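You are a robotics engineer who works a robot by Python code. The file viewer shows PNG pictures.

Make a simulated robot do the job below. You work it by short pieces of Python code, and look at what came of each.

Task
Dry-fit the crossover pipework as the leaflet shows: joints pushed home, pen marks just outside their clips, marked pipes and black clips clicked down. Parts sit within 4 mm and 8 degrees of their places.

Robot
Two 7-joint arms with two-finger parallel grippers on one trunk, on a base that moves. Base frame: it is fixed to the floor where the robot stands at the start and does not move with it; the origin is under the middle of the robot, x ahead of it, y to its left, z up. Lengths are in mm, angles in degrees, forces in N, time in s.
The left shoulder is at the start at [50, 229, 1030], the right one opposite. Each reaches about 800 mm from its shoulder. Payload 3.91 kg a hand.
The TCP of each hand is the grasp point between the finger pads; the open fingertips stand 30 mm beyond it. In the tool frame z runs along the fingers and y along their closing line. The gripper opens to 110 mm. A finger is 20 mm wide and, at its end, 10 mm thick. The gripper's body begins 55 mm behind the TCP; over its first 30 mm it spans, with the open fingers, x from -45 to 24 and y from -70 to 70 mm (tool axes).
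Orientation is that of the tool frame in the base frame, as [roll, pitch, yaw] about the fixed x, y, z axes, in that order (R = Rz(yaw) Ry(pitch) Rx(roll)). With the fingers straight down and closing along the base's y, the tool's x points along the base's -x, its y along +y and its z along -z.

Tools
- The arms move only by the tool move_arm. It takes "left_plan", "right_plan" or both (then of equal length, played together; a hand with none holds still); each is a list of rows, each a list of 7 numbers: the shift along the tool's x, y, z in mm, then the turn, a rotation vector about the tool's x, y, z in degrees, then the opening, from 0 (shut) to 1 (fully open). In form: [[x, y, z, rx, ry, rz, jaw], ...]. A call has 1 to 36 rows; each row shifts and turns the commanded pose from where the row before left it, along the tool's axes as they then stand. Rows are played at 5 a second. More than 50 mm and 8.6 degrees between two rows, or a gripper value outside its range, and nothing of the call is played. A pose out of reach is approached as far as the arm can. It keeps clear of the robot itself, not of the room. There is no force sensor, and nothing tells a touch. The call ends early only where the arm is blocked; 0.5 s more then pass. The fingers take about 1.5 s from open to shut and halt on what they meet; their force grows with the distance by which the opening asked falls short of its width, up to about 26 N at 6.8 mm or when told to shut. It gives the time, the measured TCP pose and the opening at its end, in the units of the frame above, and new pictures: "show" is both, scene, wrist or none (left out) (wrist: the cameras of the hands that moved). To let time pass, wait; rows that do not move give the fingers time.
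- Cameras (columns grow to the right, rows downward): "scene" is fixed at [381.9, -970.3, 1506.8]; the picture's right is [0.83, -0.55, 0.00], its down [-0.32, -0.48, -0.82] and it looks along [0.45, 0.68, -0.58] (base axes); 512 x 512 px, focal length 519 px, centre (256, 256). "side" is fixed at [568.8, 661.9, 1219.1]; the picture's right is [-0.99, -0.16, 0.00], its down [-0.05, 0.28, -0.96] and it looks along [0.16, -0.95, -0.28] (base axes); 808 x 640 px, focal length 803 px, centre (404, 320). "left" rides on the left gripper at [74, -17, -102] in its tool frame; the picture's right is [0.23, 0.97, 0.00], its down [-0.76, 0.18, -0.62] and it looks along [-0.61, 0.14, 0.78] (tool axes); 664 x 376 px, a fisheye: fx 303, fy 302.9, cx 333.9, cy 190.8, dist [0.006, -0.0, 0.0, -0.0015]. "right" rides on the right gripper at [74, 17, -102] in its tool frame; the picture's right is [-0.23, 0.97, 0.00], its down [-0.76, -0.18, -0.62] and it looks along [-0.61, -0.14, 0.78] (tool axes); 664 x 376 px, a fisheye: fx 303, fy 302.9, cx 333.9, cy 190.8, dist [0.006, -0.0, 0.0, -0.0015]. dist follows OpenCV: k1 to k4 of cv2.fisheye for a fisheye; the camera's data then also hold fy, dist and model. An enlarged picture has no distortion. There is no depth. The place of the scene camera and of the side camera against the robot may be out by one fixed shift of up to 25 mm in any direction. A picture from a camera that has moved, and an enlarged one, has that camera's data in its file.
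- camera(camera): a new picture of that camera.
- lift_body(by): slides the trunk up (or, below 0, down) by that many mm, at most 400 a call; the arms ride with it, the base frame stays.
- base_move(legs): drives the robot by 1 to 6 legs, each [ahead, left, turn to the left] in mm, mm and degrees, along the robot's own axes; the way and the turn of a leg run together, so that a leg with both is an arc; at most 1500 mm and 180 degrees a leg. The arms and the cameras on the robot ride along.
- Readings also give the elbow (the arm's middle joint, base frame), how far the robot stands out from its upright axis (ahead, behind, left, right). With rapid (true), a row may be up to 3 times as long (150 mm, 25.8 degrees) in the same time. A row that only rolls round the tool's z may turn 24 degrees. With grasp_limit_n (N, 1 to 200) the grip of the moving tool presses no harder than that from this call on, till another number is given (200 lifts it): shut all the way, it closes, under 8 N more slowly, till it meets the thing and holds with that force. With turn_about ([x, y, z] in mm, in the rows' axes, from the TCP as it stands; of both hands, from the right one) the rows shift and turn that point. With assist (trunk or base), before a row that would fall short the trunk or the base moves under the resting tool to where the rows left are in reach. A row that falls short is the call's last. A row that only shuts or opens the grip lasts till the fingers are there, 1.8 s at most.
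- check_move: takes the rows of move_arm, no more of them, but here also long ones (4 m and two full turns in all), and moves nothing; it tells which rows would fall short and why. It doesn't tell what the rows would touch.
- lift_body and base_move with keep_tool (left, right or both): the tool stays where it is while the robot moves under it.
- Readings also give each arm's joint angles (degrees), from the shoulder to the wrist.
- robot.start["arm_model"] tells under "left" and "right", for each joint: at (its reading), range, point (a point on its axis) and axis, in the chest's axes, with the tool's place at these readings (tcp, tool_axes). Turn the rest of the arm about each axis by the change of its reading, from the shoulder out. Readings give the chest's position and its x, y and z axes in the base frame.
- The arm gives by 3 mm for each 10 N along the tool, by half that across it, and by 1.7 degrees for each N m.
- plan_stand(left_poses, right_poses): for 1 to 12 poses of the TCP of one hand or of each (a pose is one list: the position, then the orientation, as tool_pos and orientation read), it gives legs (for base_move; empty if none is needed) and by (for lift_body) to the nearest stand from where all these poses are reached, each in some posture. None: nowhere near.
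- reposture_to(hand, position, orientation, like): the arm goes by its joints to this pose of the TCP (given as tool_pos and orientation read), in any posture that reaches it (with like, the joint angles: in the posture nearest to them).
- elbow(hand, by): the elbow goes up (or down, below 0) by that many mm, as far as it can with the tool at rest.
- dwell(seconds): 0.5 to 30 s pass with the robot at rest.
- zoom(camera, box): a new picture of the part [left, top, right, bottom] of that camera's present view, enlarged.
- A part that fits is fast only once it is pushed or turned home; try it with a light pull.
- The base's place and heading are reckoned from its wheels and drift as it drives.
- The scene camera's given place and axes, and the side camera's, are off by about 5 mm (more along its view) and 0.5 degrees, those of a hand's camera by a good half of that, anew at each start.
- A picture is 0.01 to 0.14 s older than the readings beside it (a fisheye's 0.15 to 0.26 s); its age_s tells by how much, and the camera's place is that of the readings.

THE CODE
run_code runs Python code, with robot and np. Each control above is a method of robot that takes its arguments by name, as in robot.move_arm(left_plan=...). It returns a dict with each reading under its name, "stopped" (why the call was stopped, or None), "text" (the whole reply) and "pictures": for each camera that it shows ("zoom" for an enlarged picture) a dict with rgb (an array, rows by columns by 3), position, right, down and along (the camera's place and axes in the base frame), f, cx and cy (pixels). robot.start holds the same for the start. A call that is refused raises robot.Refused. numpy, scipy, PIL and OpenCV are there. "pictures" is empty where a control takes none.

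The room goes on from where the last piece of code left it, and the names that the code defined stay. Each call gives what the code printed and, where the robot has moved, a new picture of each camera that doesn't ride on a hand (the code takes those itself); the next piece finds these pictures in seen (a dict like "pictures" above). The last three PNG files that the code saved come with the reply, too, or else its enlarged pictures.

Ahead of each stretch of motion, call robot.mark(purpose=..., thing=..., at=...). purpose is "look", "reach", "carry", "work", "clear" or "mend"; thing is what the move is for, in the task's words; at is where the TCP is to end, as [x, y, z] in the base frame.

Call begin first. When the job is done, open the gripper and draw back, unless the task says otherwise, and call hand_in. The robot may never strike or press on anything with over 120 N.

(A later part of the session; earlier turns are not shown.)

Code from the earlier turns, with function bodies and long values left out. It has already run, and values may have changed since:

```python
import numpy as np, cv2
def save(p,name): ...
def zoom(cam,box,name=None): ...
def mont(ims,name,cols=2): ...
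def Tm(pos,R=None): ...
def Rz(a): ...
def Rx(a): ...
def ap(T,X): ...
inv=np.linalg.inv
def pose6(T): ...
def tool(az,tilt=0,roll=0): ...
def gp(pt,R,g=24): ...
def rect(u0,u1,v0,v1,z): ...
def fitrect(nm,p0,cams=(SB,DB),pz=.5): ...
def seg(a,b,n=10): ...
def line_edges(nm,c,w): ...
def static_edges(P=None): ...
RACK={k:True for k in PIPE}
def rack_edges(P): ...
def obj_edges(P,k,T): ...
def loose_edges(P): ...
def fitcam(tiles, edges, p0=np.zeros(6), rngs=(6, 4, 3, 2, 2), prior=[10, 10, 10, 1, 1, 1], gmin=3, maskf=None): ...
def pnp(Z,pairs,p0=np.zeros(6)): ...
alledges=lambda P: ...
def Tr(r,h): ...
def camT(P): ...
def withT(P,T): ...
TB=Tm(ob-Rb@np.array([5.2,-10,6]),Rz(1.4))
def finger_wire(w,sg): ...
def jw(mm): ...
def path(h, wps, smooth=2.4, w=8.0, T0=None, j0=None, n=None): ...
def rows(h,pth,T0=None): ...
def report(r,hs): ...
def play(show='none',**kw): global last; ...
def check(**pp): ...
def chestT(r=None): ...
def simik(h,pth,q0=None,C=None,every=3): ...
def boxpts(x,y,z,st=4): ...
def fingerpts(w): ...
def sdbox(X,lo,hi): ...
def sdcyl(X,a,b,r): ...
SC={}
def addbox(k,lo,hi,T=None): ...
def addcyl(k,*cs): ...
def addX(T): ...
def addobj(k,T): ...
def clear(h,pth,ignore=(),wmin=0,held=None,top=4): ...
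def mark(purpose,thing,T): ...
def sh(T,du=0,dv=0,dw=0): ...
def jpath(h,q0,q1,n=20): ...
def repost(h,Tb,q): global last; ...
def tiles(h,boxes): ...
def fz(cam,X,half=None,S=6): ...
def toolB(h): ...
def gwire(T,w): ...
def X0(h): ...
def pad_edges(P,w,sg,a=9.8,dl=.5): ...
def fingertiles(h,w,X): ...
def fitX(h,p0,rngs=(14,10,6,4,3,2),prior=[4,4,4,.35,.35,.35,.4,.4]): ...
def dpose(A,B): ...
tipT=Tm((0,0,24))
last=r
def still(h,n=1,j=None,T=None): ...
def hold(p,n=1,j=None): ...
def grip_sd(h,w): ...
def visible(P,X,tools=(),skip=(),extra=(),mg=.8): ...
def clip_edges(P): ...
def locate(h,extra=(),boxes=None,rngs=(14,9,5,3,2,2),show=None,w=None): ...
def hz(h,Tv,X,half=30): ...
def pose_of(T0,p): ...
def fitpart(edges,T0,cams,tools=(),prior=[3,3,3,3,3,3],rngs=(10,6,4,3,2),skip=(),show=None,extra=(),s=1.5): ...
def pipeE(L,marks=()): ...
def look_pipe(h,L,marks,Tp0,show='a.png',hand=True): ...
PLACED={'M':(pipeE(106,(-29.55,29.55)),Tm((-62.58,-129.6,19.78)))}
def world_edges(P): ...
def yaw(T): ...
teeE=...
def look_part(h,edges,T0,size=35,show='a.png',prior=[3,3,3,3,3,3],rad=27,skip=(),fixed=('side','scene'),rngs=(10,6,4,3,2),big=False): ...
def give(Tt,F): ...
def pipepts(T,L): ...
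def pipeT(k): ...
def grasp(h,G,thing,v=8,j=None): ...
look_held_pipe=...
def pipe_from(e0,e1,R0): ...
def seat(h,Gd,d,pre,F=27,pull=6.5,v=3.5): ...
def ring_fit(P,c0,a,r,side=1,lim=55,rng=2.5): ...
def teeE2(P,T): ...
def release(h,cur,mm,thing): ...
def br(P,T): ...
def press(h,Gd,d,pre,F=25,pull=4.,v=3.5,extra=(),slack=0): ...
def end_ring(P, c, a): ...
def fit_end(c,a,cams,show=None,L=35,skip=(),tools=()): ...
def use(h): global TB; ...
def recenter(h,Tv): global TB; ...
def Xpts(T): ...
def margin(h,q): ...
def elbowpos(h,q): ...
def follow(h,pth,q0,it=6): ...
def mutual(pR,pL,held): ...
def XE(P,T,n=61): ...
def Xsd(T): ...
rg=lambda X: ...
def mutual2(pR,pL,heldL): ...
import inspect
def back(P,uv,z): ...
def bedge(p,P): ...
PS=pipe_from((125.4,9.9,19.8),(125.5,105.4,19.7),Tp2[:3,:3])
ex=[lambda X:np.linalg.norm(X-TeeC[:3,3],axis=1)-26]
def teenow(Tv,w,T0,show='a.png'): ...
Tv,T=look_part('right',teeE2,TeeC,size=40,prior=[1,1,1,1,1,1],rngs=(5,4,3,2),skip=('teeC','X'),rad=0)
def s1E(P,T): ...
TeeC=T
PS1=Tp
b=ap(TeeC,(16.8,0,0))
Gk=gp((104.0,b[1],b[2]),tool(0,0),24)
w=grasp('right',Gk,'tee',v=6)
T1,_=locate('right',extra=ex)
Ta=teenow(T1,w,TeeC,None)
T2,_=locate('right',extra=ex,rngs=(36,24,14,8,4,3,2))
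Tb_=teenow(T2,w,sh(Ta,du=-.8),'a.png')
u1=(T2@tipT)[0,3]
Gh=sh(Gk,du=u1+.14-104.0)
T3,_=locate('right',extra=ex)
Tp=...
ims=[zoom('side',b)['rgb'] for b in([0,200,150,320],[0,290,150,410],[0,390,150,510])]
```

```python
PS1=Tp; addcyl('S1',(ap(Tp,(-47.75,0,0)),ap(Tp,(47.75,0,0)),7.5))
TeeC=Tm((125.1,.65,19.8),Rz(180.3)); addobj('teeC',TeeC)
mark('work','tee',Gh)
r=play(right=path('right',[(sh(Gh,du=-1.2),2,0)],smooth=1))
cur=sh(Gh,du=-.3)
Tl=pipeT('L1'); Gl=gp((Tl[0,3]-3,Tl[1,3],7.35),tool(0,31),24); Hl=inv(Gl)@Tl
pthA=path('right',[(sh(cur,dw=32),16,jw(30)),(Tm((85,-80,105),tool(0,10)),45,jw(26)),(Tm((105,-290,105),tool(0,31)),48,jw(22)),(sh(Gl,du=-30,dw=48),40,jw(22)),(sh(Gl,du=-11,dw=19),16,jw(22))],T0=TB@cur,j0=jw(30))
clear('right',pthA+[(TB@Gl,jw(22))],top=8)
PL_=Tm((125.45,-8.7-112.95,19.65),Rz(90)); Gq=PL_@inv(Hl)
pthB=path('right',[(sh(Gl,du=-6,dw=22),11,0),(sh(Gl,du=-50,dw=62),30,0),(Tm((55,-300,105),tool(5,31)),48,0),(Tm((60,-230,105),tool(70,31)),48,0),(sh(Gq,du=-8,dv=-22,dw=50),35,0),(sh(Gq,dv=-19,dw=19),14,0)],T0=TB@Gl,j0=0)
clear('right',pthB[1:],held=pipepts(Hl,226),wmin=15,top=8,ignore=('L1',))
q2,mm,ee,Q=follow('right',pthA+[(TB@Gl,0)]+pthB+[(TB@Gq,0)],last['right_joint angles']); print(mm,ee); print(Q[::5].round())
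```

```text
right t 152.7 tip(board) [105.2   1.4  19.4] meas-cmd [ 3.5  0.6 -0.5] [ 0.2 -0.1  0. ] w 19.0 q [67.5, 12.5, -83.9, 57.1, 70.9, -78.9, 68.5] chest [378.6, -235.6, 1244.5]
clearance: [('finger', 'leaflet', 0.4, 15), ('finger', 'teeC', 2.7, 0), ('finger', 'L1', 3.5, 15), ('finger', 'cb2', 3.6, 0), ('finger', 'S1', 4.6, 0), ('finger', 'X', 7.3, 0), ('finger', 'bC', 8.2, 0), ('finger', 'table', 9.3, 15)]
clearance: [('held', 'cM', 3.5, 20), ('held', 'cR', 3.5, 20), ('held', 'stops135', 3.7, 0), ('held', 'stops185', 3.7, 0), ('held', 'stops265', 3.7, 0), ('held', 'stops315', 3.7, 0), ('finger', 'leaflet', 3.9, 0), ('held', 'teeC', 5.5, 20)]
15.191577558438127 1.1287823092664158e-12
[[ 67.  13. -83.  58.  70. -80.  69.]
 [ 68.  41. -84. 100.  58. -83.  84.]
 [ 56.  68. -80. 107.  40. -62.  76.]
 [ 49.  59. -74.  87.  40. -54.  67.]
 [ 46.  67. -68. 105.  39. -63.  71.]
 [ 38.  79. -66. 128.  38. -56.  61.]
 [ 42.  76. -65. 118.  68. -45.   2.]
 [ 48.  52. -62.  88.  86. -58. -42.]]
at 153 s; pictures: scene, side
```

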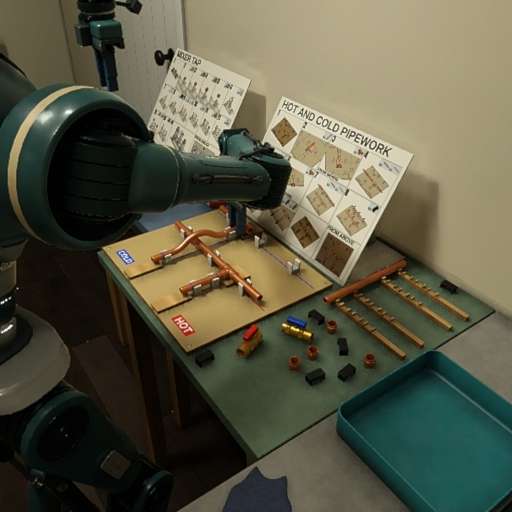

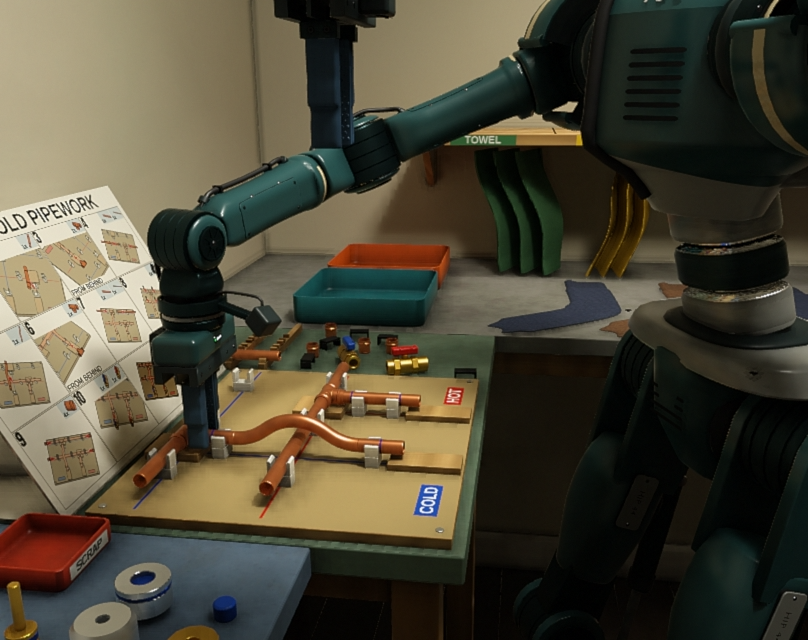

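```python
for u_,t_,o_ in((212,35,21),(208,35,21),(210,40,21)):
    Gl=gp((u_,Tl[1,3],7.35),tool(0,t_),24); Hl=inv(Gl)@Tl; Gq=PL_@inv(Hl)
    print(u_,t_); clear('right',[(TB@Gl,jw(o_)),(TB@sh(Gl,du=-13,dw=19),jw(o_))],top=5); clear('right',[(TB@sh(Gq,dv=-18),jw(15)),(TB@Gq,jw(24))],top=4)
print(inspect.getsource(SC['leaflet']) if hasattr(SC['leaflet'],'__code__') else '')
save(fz('side',(215,-285,15)),'a.png')
```

```text
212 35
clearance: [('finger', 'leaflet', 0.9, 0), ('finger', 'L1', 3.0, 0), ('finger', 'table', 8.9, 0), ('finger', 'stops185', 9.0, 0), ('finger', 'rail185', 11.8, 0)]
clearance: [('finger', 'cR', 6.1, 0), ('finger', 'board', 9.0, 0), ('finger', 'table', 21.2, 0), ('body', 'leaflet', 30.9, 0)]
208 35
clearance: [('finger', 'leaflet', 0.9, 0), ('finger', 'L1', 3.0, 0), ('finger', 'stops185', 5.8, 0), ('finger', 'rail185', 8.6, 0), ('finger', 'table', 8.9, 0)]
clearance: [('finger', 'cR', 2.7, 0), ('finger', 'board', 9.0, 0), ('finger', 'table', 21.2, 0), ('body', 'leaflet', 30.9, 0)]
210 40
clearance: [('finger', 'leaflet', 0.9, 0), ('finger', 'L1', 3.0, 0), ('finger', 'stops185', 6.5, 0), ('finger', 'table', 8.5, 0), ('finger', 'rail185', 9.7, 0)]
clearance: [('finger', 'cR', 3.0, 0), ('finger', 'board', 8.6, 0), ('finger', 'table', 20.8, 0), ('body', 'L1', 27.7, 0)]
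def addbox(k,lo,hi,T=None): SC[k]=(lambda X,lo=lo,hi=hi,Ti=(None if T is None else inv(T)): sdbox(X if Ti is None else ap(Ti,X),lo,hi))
at 153 s; pictures: a.png
```

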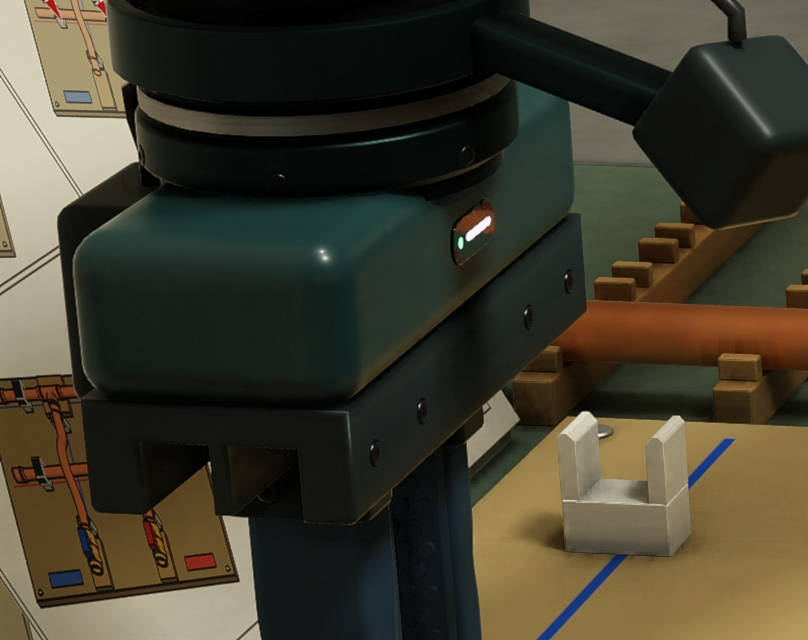

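```python
Rl=Rx(12)@tool(0,32)
Gl=gp((215,Tl[1,3],7.35),Rl,24); Hl=inv(Gl)@Tl
pthA=path('right',[(sh(cur,dw=32),16,jw(30)),(Tm((85,-80,105),tool(0,10)),45,jw(26)),(Tm((105,-305,105),Rl),48,jw(21)),(Gl@Tm((0,0,-55)),40,jw(21)),(Gl@Tm((0,0,-22)),16,jw(21))],T0=TB@cur,j0=jw(30))
clear('right',pthA[2:]+[(TB@Gl,jw(21))],top=6)
q2,mm,ee,Q=follow('right',pthA+[(TB@Gl,0)],last['right_joint angles']); print(mm,ee,q2.round())
release('right',cur,30,'tee')
mark('reach','long pipe',Gl); r=play(right=hold(pthA,2))
Tv,tl=locate('right',show='b.png'); recenter('right',Tv)
Tq=fitpart(teeE2,TeeC,[fz('side',TeeC[:3,3])],skip=('teeC','X'),prior=[1,.5,1,1,1,1],rngs=(4,3,2),show='a.png'); print(np.array(pose6(Tq)))
```

```text
clearance: [('finger', 'L1', 3.0, 14), ('finger', 'leaflet', 4.2, 14), ('finger', 'table', 5.1, 14), ('finger', 'stops185', 9.2, 14), ('finger', 'rail185', 12.4, 14), ('finger', 'teeC', 12.5, 0)]
25.627781361868628 1.5260789715924013e-12 [ 44.  64. -71.  89.  44. -41.  69.]
right t 153.4 tip(board) [104.1   0.1  20. ] meas-cmd [ 1.6 -0.6  0.1] [ 0.2  0.  -0. ] w 29.6 q [67.6, 12.6, -83.9, 57.2, 70.9, -79.0, 68.5] chest [378.6, -235.8, 1244.5]
right t 157.2 tip(board) [ 204.3 -308.8   26.6] meas-cmd [ 1.  -0.5  1. ] [-0.14  0.04  0.11] w 21.3 q [59.9, 68.2, -90.3, 94.4, 44.7, -38.2, 76.7] chest [378.5, -235.7, 1244.2]
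cam fit [-0.3  -2.71  0.4   0.03  0.08  0.43] med 0.16 n 74 sd [0.23 0.14 0.26 0.07 0.15 0.02]
visual - commanded (array([-0.4 , -1.71,  0.21]), array([0.03, 0.08, 0.43]))
shift [-0.4  -1.71  0.21]
fit [-0.18 -0.12  0.01 -0.09 -0.02 -0.15] med 0.26 n [130]
[ 124.9    0.5   19.8    0.1    0.  -179.8]
at 157 s; pictures: scene, side, b.png, a.png
```

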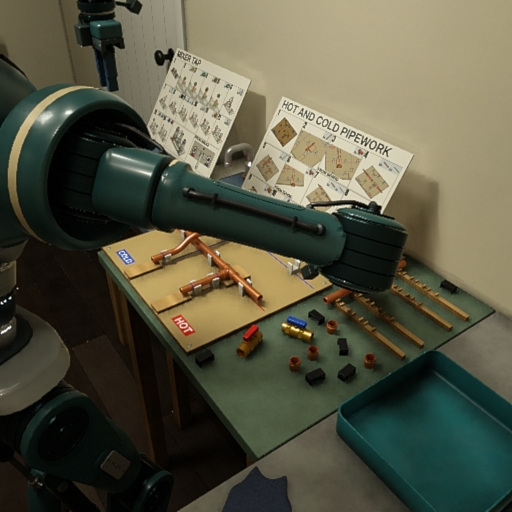

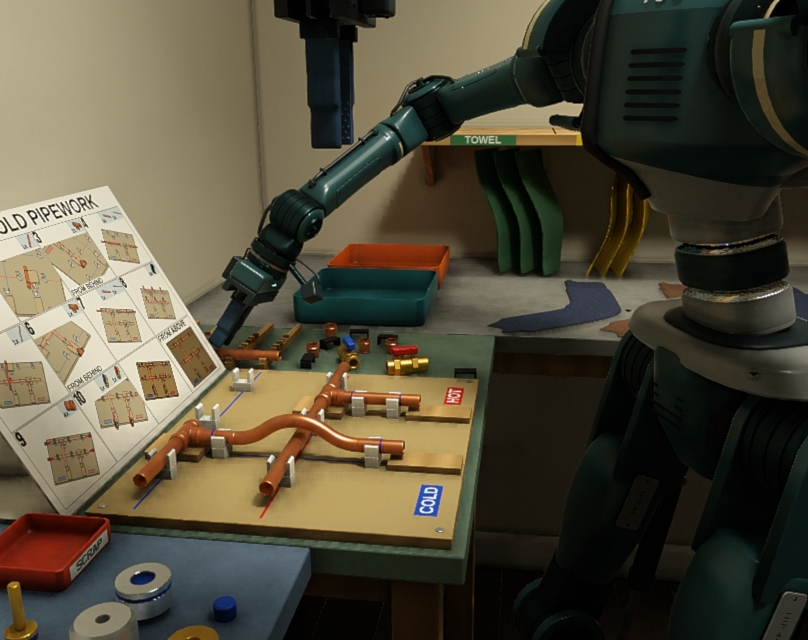

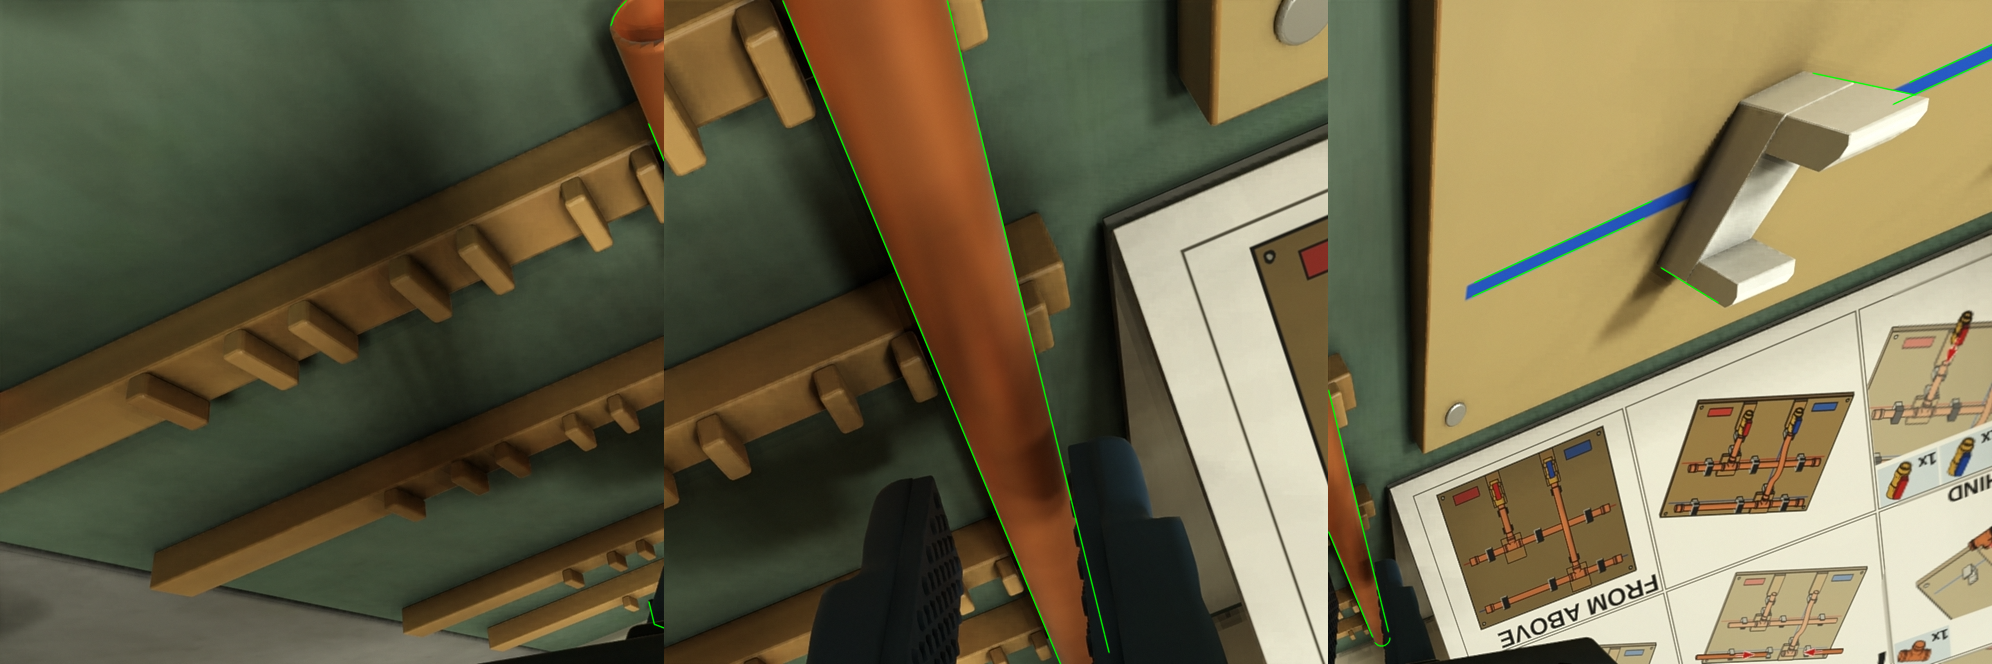

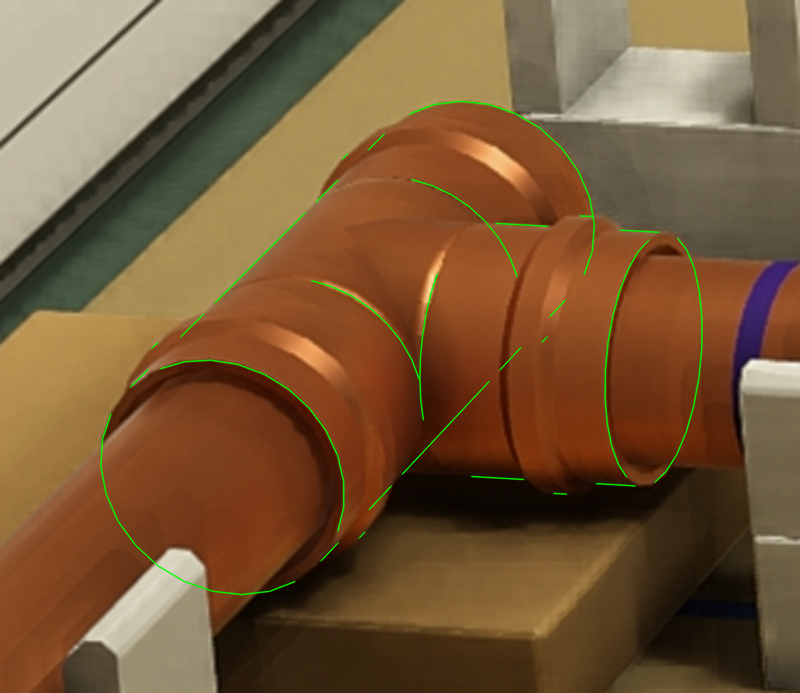

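```python
TeeC=Tq; addobj('teeC',TeeC); PLACED['teeC']=(teeE,TeeC)
w=grasp('right',Gl,'long pipe')
Gq=PL_@Rx4(-12)@inv(Hl) if 'Rx4' in globals() else PL_@Tm((0,0,0),Rx(-12))@inv(Hl)
print(pose6(Gq))
if 12<w<16:
    del SC['L1']; RACK['L1']=False
    pthB=path('right',[(sh(Gl,du=-6,dv=-2,dw=22),11,0),(sh(Gl,du=-55,dv=-6,dw=62),30,0),(Tm((70,-300,105),tool(8,32)),48,0),(Tm((80,-225,100),tool(72,32)),48,0),(sh(Gq,du=-6,dv=-22,dw=48),35,0),(sh(Gq,dv=-19,dw=19),14,0)])
    clear('right',pthB[1:],held=pipepts(Hl,226),wmin=15,top=9)
    q2,mm,ee,Q=follow('right',pthB+[(TB@Gq,0)],last['right_joint angles']); print(mm,ee,q2.round())
```

```text
right t 159.0 tip(board) [ 216.2 -305.1    6.3] meas-cmd [ 1.2 -0.6 -1. ] [-0.23  0.04 -0.04] w 13.6 q [58.7, 64.4, -90.4, 88.9, 44.7, -36.3, 76.1] chest [378.5, -235.8, 1244.2]
[np.float64(125.4), np.float64(-145.3), np.float64(40.0), np.float64(180.0), np.float64(32.0), np.float64(-90.0)]
clearance: [('held', 'cM', 3.6, 19), ('held', 'cR', 3.6, 19), ('held', 'stops315', 3.7, 0), ('held', 'stops265', 3.7, 0), ('held', 'stops185', 3.7, 0), ('held', 'stops135', 3.7, 0), ('held', 'leaflet', 3.7, 5), ('held', 'teeC', 5.5, 19), ('finger', 'leaflet', 7.9, 0)]
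18.234821183667833 8.426073906871654e-13 [ 48.  49. -65.  83.  87. -54. -45.]
at 159 s; pictures: scene, side
```

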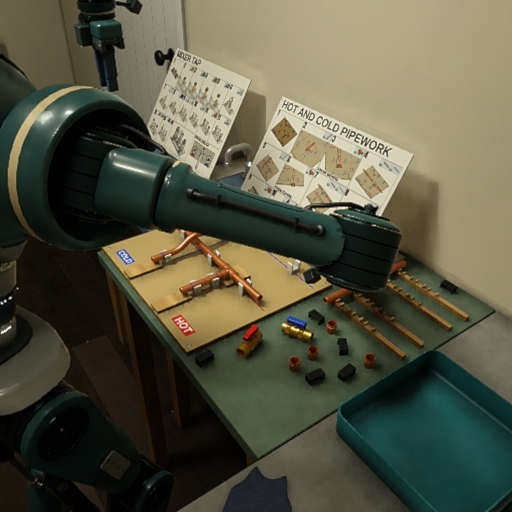

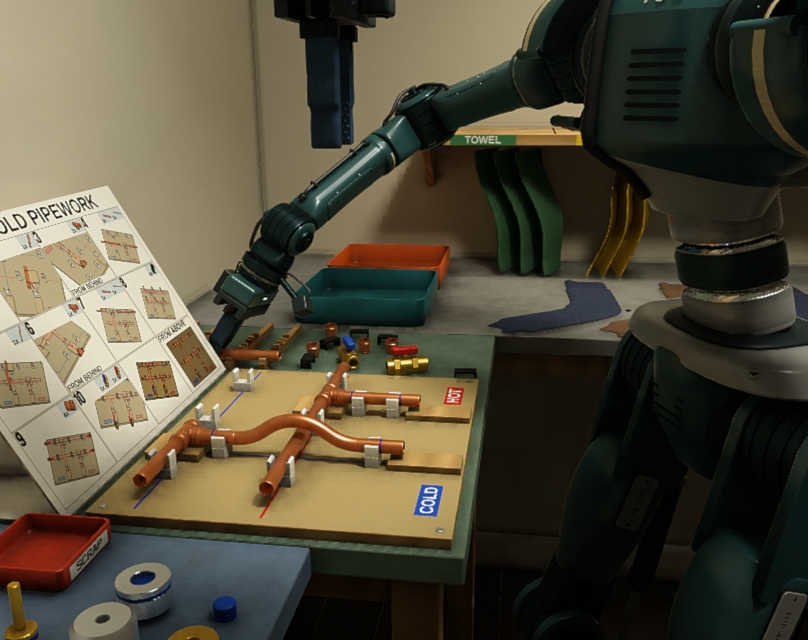

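```python
pthB=path('right',[(sh(Gl,du=-6,dv=-2,dw=22),11,0),(sh(Gl,du=-55,dv=-8,dw=62),30,0),(Tm((55,-312,105),tool(0,32)),48,0),(Tm((65,-235,100),tool(70,32)),48,0),(sh(Gq,du=-6,dv=-22,dw=48),35,0),(sh(Gq,dv=-19,dw=19),14,0)])
clear('right',pthB[2:-3],held=pipepts(Hl,226),wmin=15,top=4)
q2,mm,ee,Q=follow('right',pthB+[(TB@Gq,0)],last['right_joint angles']); print(mm,ee,q2.round())
dmin=min(SC['leaflet'](ap(inv(TB)@T,pipepts(Hl,226))).min() for T,j in pthB); print(dmin)
if dmin>12 and ee<1:
    mark('carry','long pipe',Gq); r=play(right=hold(pthB,2))
    Tv,Tp=look_held_pipe('right',Hl,225.9); recenter('right',Tv)
```

```text
clearance: [('finger', 'leaflet', 9.2, 0), ('finger', 'stops185', 13.6, 0), ('held', 'stops265', 15.4, 0), ('held', 'stops135', 15.4, 0)]
14.907587098620468 7.834349137337504e-13 [ 47.  48. -64.  83.  86. -54. -45.]
19.010764380334592
right t 163.9 tip(board) [ 127.4 -150.7   38.1] meas-cmd [ 1.8  1.  -0.5] [-0.21 -0.   -0.36] w 13.6 q [67.1, 54.6, -92.2, 85.7, 102.0, -43.5, -46.6] chest [377.7, -235.7, 1243.3]
cam fit [ 1.16  1.28  0.56 -0.09  0.06 -0.07] med 0.25 n 527 sd [0.1  0.09 0.13 0.02 0.02 0.02]
visual - commanded (array([1.24, 1.15, 0.35]), array([-0.09,  0.06, -0.07]))
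fit [ 0.26 -0.62 -0.3  -0.09  0.   -0.29] med 0.29 n [25, 65, 51]
ends [ 126.26 -253.07   39.04] [127.68 -27.18  38.32]
shift [1.24 1.15 0.35]
at 164 s; pictures: scene, side, a.png
```

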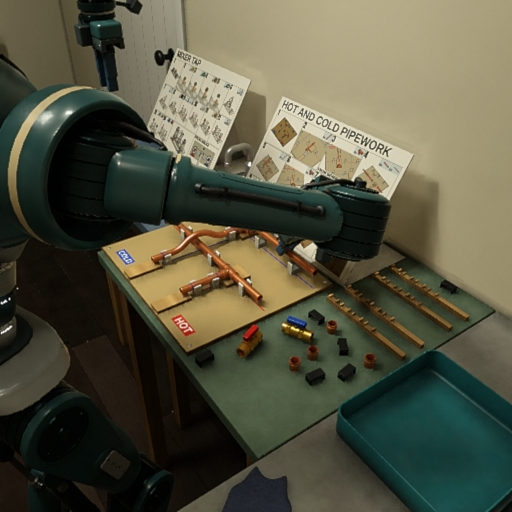

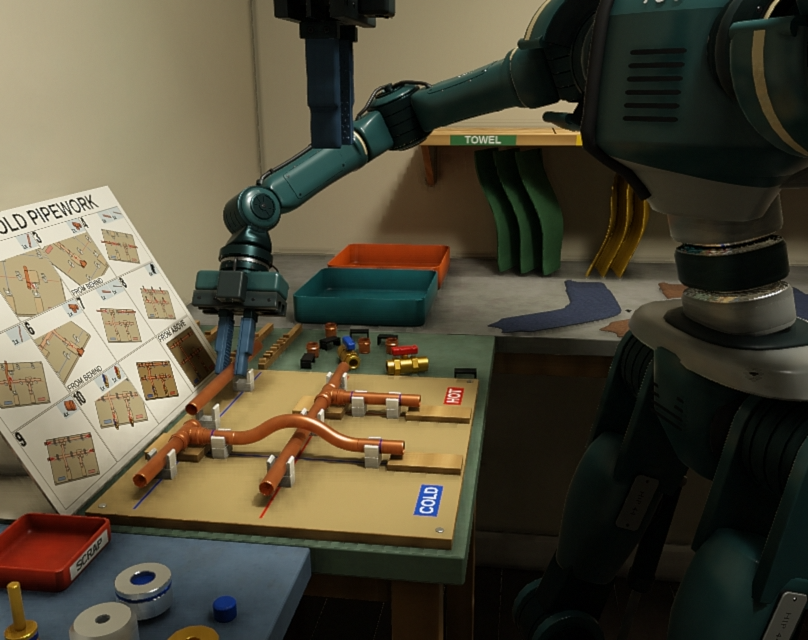

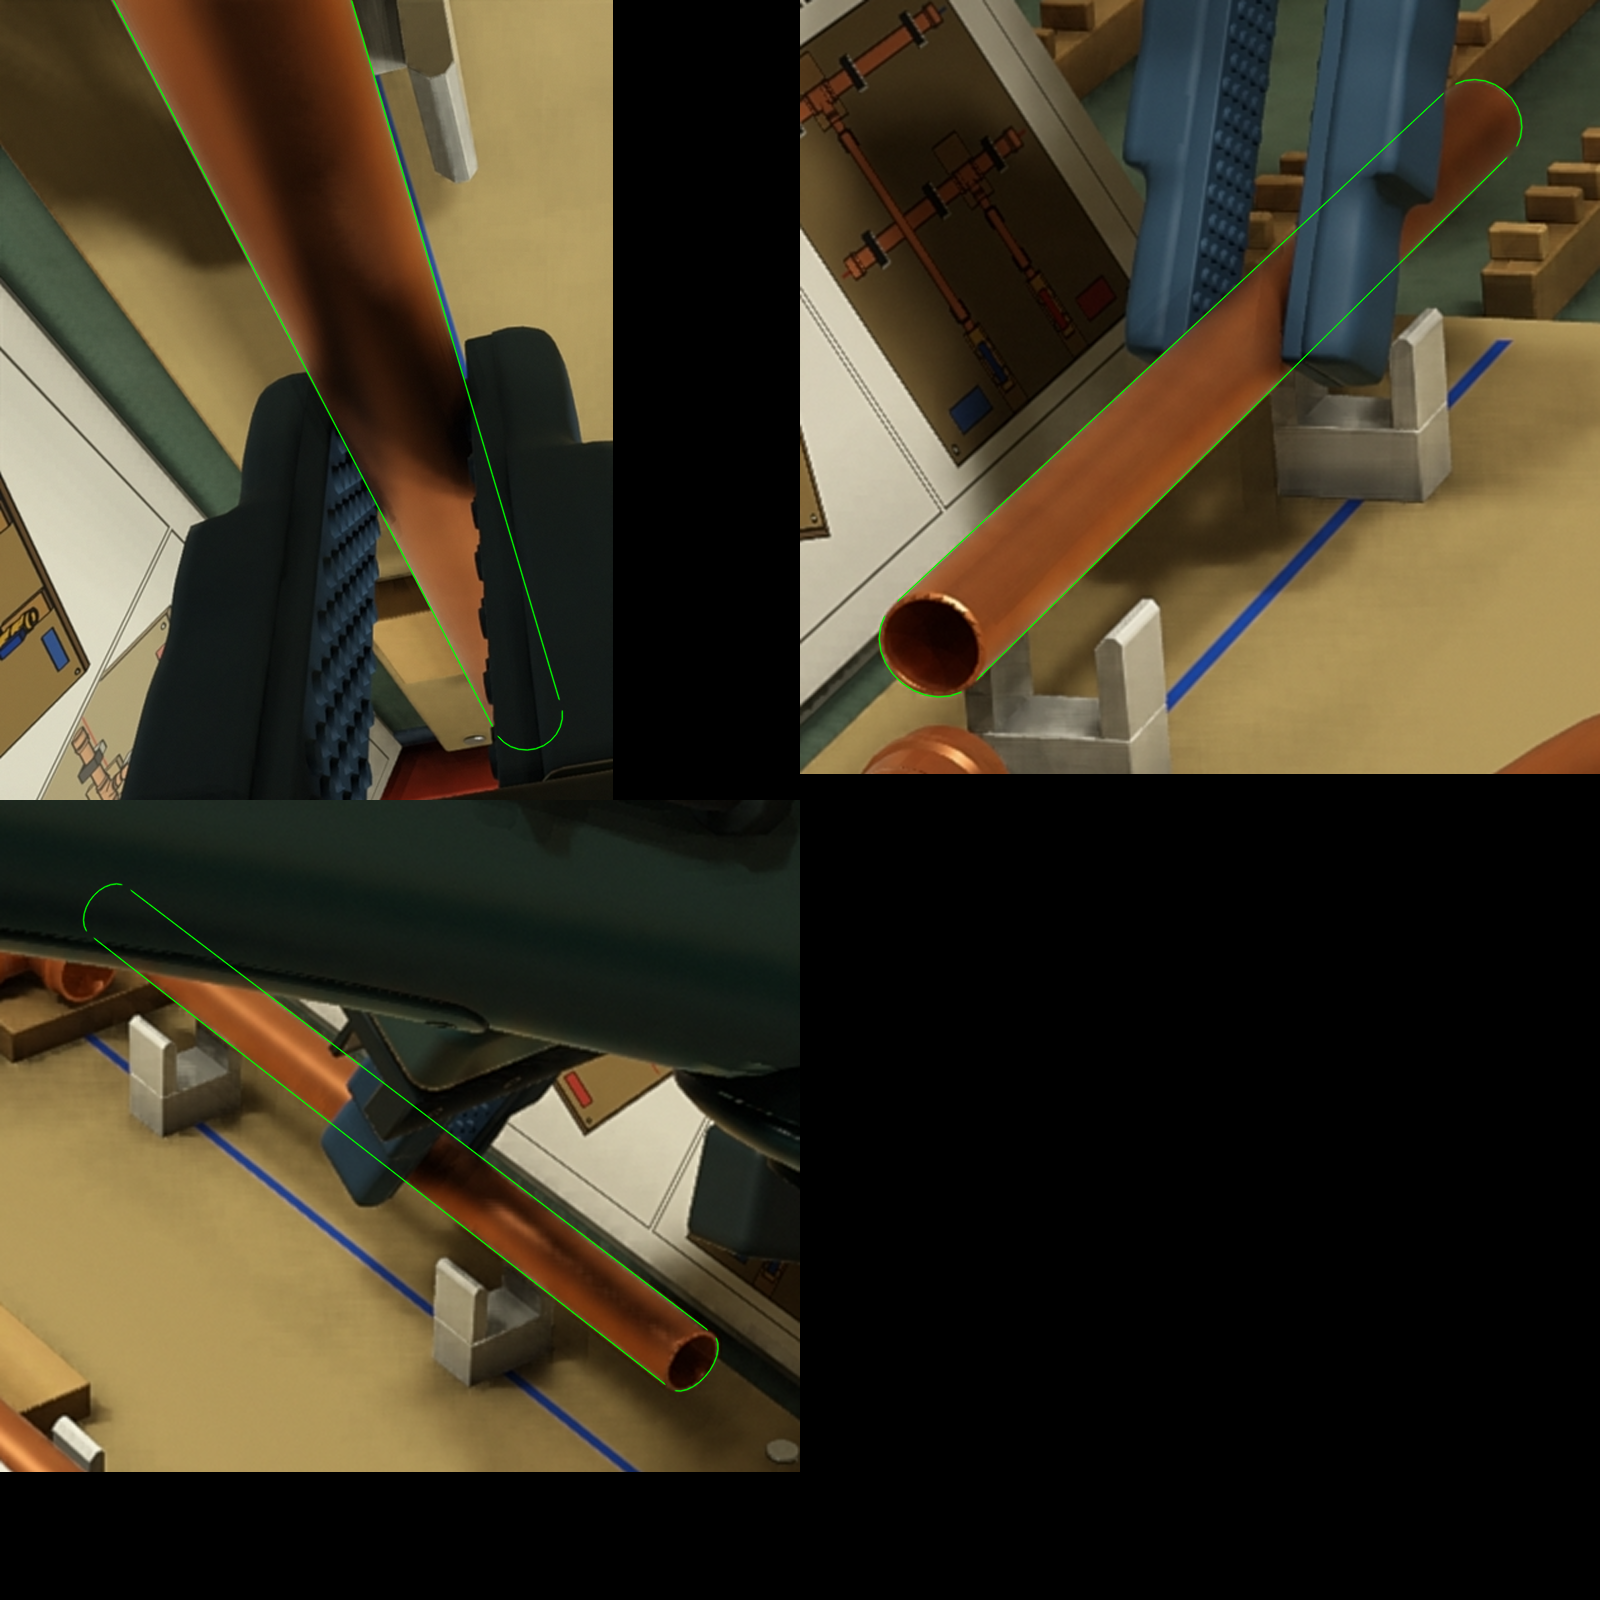

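```python
Hl=inv(toolB('right'))@Tp
PL_=pipe_from((125.42,-8.85-225.9,19.85),(125.25,-8.85,19.85),Tp[:3,:3]); Gq=PL_@inv(Hl); print(pose6(Gq))
exL=[lambda X:sdcyl(X,(125.4,-255,19.7),(125.4,0,19.7),10)]
PLACED.pop('teeC',None)
def lag(h,ex,big=False):
    Tv,_=locate(h,extra=ex,rngs=(36,24,14,8,4,3,2) if big else (20,12,6,3,2,2)); return Tv
def step(Gd,d,s,ex,v=2.5,h='right'):
    d=np.array(d,float)
    play(**{h:hold(path(h,[(sh(Gd,*(s*d)),v,0)],smooth=1),2)}); Tv=lag(h,ex,True)
    a=((Tv@tipT)[:3,3]-(Gd@tipT)[:3,3])@d; print('== aim %.2f actual %.2f lag %.2f'%(s,a,s-a)); return Tv
mark('work','long pipe',Gq)
r=play(right=hold(path('right',[(sh(Gq,dv=-18.5,dw=5),6,0),(sh(Gq,dv=-18,dw=.2),3,0),(sh(Gq,dv=-12),3,0),(sh(Gq,dv=-7),3,0)],smooth=1.2),2))
Tv=lag('right',exL); 
for s in(-3,-1): Tv=step(Gq,(0,1,0),s,exL)
Tq=fitpart(teeE2,TeeC,[fz('side',TeeC[:3,3])],skip=('teeC','X'),prior=[1,1,.3,1,1,2],rngs=(6,4,3,2),show='a.png',extra=exL); print(np.array(pose6(Tq)))
```

```text
[np.float64(125.2), np.float64(-144.9), np.float64(40.4), np.float64(-180.0), np.float64(32.2), np.float64(-89.6)]
right t 166.2 tip(board) [ 127.8 -140.5   18.8] meas-cmd [ 2.5 -1.3 -1.3] [-0.39 -0.1  -0.31] w 13.6 q [65.1, 51.9, -92.1, 83.3, 101.2, -41.9, -47.2] chest [377.9, -235.8, 1243.3]
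cam fit [-0.77 -1.05  0.12 -0.3   0.   -0.18] med 0.26 n 427 sd [0.1  0.1  0.12 0.02 0.03 0.02]
visual - commanded (array([-0.37, -1.47, -0.57]), array([-0.3 ,  0.  , -0.18]))
right t 167.3 tip(board) [ 128.1 -135.4   19.5] meas-cmd [ 3.  -0.2 -0.6] [-0.29 -0.01 -0.26] w 13.6 q [65.1, 51.2, -92.0, 82.8, 101.1, -42.0, -46.7] chest [377.7, -235.7, 1243.3]
cam fit [-0.6  -0.01 -0.04 -0.27  0.14 -0.16] med 0.26 n 423 sd [0.09 0.09 0.11 0.02 0.03 0.02]
visual - commanded (array([-0.41, -0.38, -0.68]), array([-0.27,  0.14, -0.16]))
== aim -3.00 actual -3.38 lag 0.38
right t 168.2 tip(board) [ 127.7 -133.    20.9] meas-cmd [2.5 0.2 0.8] [-0.29 -0.01 -0.26] w 13.6 q [65.2, 51.0, -92.0, 82.8, 100.9, -42.0, -46.6] chest [377.7, -235.7, 1243.3]
cam fit [-0.6  -0.52 -0.05 -0.28  0.13 -0.14] med 0.28 n 417 sd [0.1  0.1  0.12 0.02 0.03 0.02]
visual - commanded (array([-0.45, -0.91, -0.72]), array([-0.28,  0.13, -0.14]))
== aim -1.00 actual -1.91 lag 0.91
fit [-0.06  0.08  0.05 -0.05  0.   -0.03] med 0.25 n [100]
[ 124.9    0.6   19.9    0.1    0.  -179.9]
at 168 s; pictures: scene, side, a.png
```

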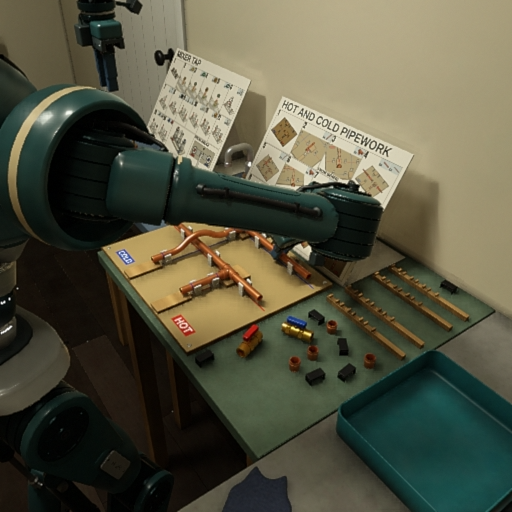

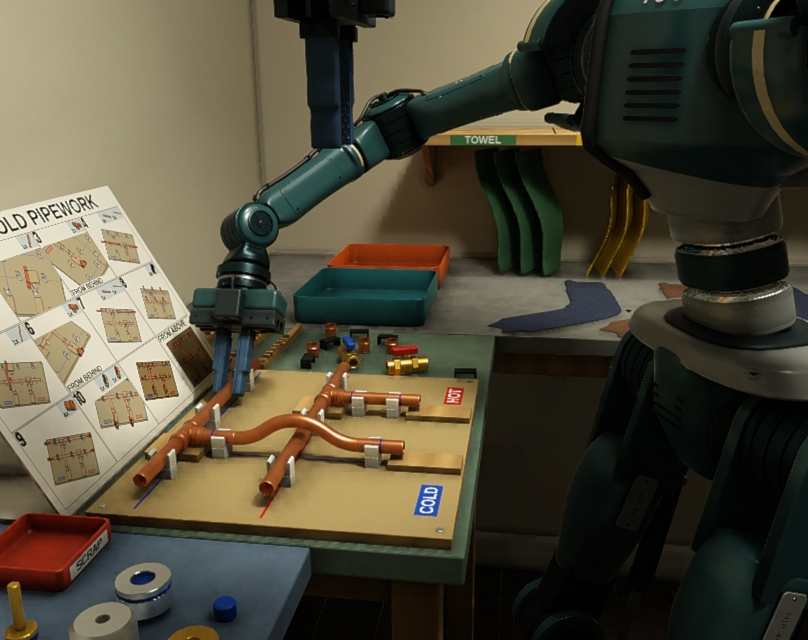

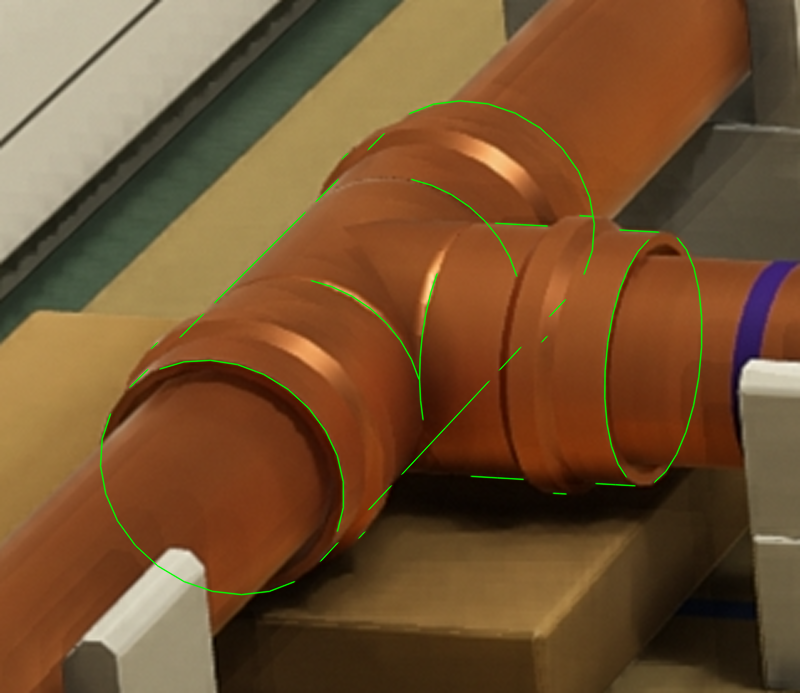

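```python
def teeside(T0,ex,show=None,tools=()):
    Tq=fitpart(teeE2,T0,[fz('side',T0[:3,3])],tools,skip=('teeC','X','teeH','M'),prior=[1,1,.1,.5,.5,2],rngs=(8,6,4,3,2),show=show,extra=ex); print('tee',Tq[:3,3].round(2),round(yaw(Tq),2)); return Tq
exT=[lambda X:sdcyl(X,(125.4,-255,19.7),(125.4,-25,19.7),7.5)]
Tv=step(Gq,(0,1,0),.7,exL); Tq=teeside(Tq,exT)
Tv=step(Gq,(0,1,0),3.6,exL); Tq=teeside(Tq,exT,'a.png')
```

```text
right t 169.1 tip(board) [ 127.6 -131.8   19.2] meas-cmd [ 2.4 -0.3 -0.9] [-0.29 -0.01 -0.26] w 13.6 q [65.8, 50.7, -93.2, 82.5, 101.5, -41.3, -46.7] chest [378.7, -237.7, 1245.1]
cam fit [-0.64 -1.18 -0.07 -0.27  0.1  -0.15] med 0.29 n 424 sd [0.1  0.09 0.11 0.02 0.03 0.02]
visual - commanded (array([-0.43, -1.55, -0.69]), array([-0.27,  0.1 , -0.15]))
== aim 0.70 actual -0.85 lag 1.55
fit [ 0.02 -0.   -0.   -0.02 -0.02  0.08] med 0.25 n [124]
tee [124.88   0.6   19.86] -179.8
right t 170.2 tip(board) [ 127.5 -130.8   20. ] meas-cmd [ 2.3 -2.2 -0.1] [-0.39 -0.1  -0.21] w 13.6 q [65.8, 50.4, -93.2, 82.5, 101.2, -41.3, -46.4] chest [378.7, -238.1, 1245.1]
cam fit [-0.75 -2.56 -0.06 -0.28  0.04 -0.15] med 0.26 n 421 sd [0.1  0.09 0.12 0.02 0.03 0.02]
visual - commanded (array([-0.47, -2.96, -0.71]), array([-0.28,  0.04, -0.15]))
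== aim 3.60 actual 0.64 lag 2.96
fit [-0.01  0.88 -0.01  0.06  0.09  0.2 ] med 0.24 n [126]
tee [124.87   1.48  19.85] -179.6
at 170 s; pictures: scene, side, a.png
```

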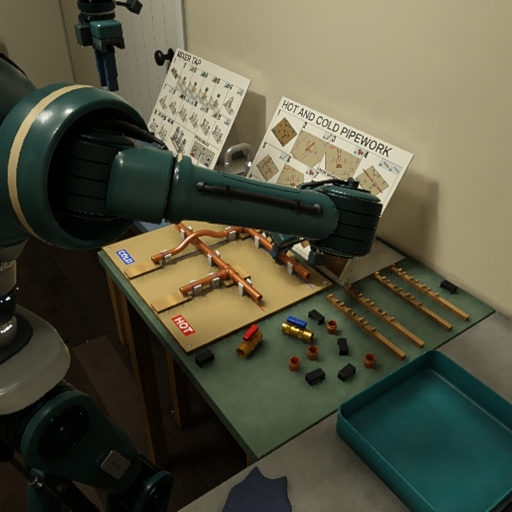

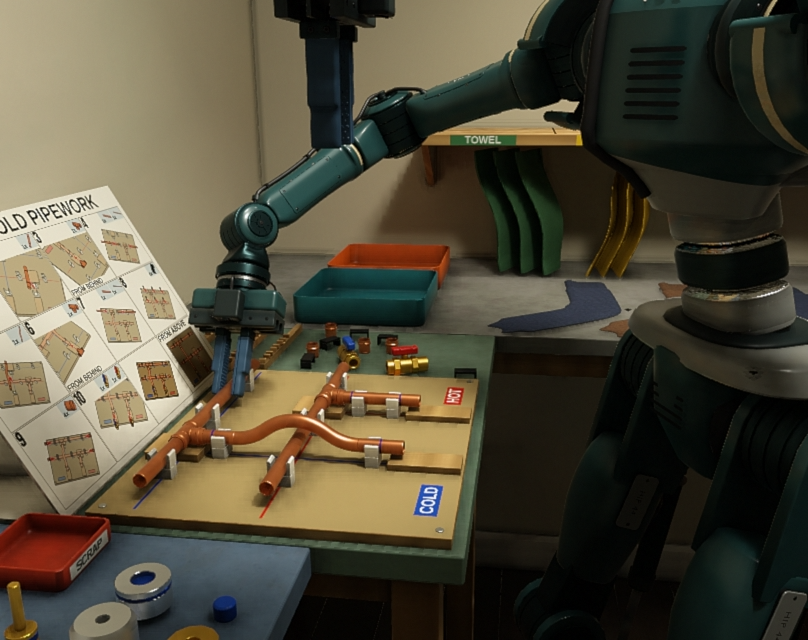

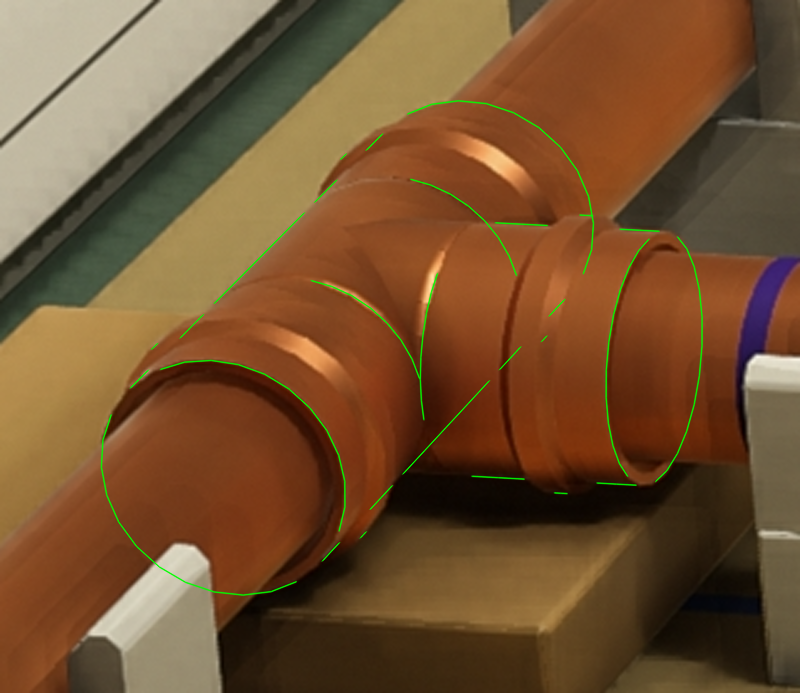

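```python
Tv=step(Gq,(0,1,0),6.2,exL); Tq1=teeside(Tq,exT)
Tv=step(Gq,(0,1,0),-1.4,exL,v=3); Tq2=teeside(Tq1,exT,'a.png')
```

```text
right t 171.3 tip(board) [ 127.4 -130.6   20. ] meas-cmd [ 2.3 -4.6 -0.1] [-0.49  0.07 -0.31] w 13.6 q [65.9, 50.3, -93.2, 82.4, 101.2, -41.5, -46.3] chest [378.2, -237.1, 1244.9]
cam fit [-0.66 -4.87  0.19 -0.37  0.12 -0.15] med 0.27 n 421 sd [0.1  0.09 0.12 0.02 0.03 0.02]
visual - commanded (array([-0.47, -5.38, -0.68]), array([-0.37,  0.12, -0.15]))
== aim 6.20 actual 0.82 lag 5.38
fit [0.01 0.1  0.02 0.06 0.12 0.36] med 0.24 n [125]
tee [124.88   1.58  19.86] -179.24
right t 172.8 tip(board) [ 127.1 -132.8   19.8] meas-cmd [ 1.9  0.9 -0.3] [-0.49 -0.01 -0.26] w 13.6 q [65.6, 50.7, -93.0, 82.6, 101.3, -41.4, -46.7] chest [379.4, -236.0, 1245.6]
cam fit [-0.61  1.13 -0.04 -0.27  0.06 -0.1 ] med 0.27 n 411 sd [0.1  0.09 0.11 0.02 0.03 0.02]
visual - commanded (array([-0.45,  0.77, -0.67]), array([-0.27,  0.06, -0.1 ]))
== aim -1.40 actual -0.63 lag -0.77
fit [ 0.   -0.1   0.03 -0.   -0.1  -0.04] med 0.24 n [125]
tee [124.88   1.48  19.89] -179.28
at 173 s; pictures: scene, side, a.png
```

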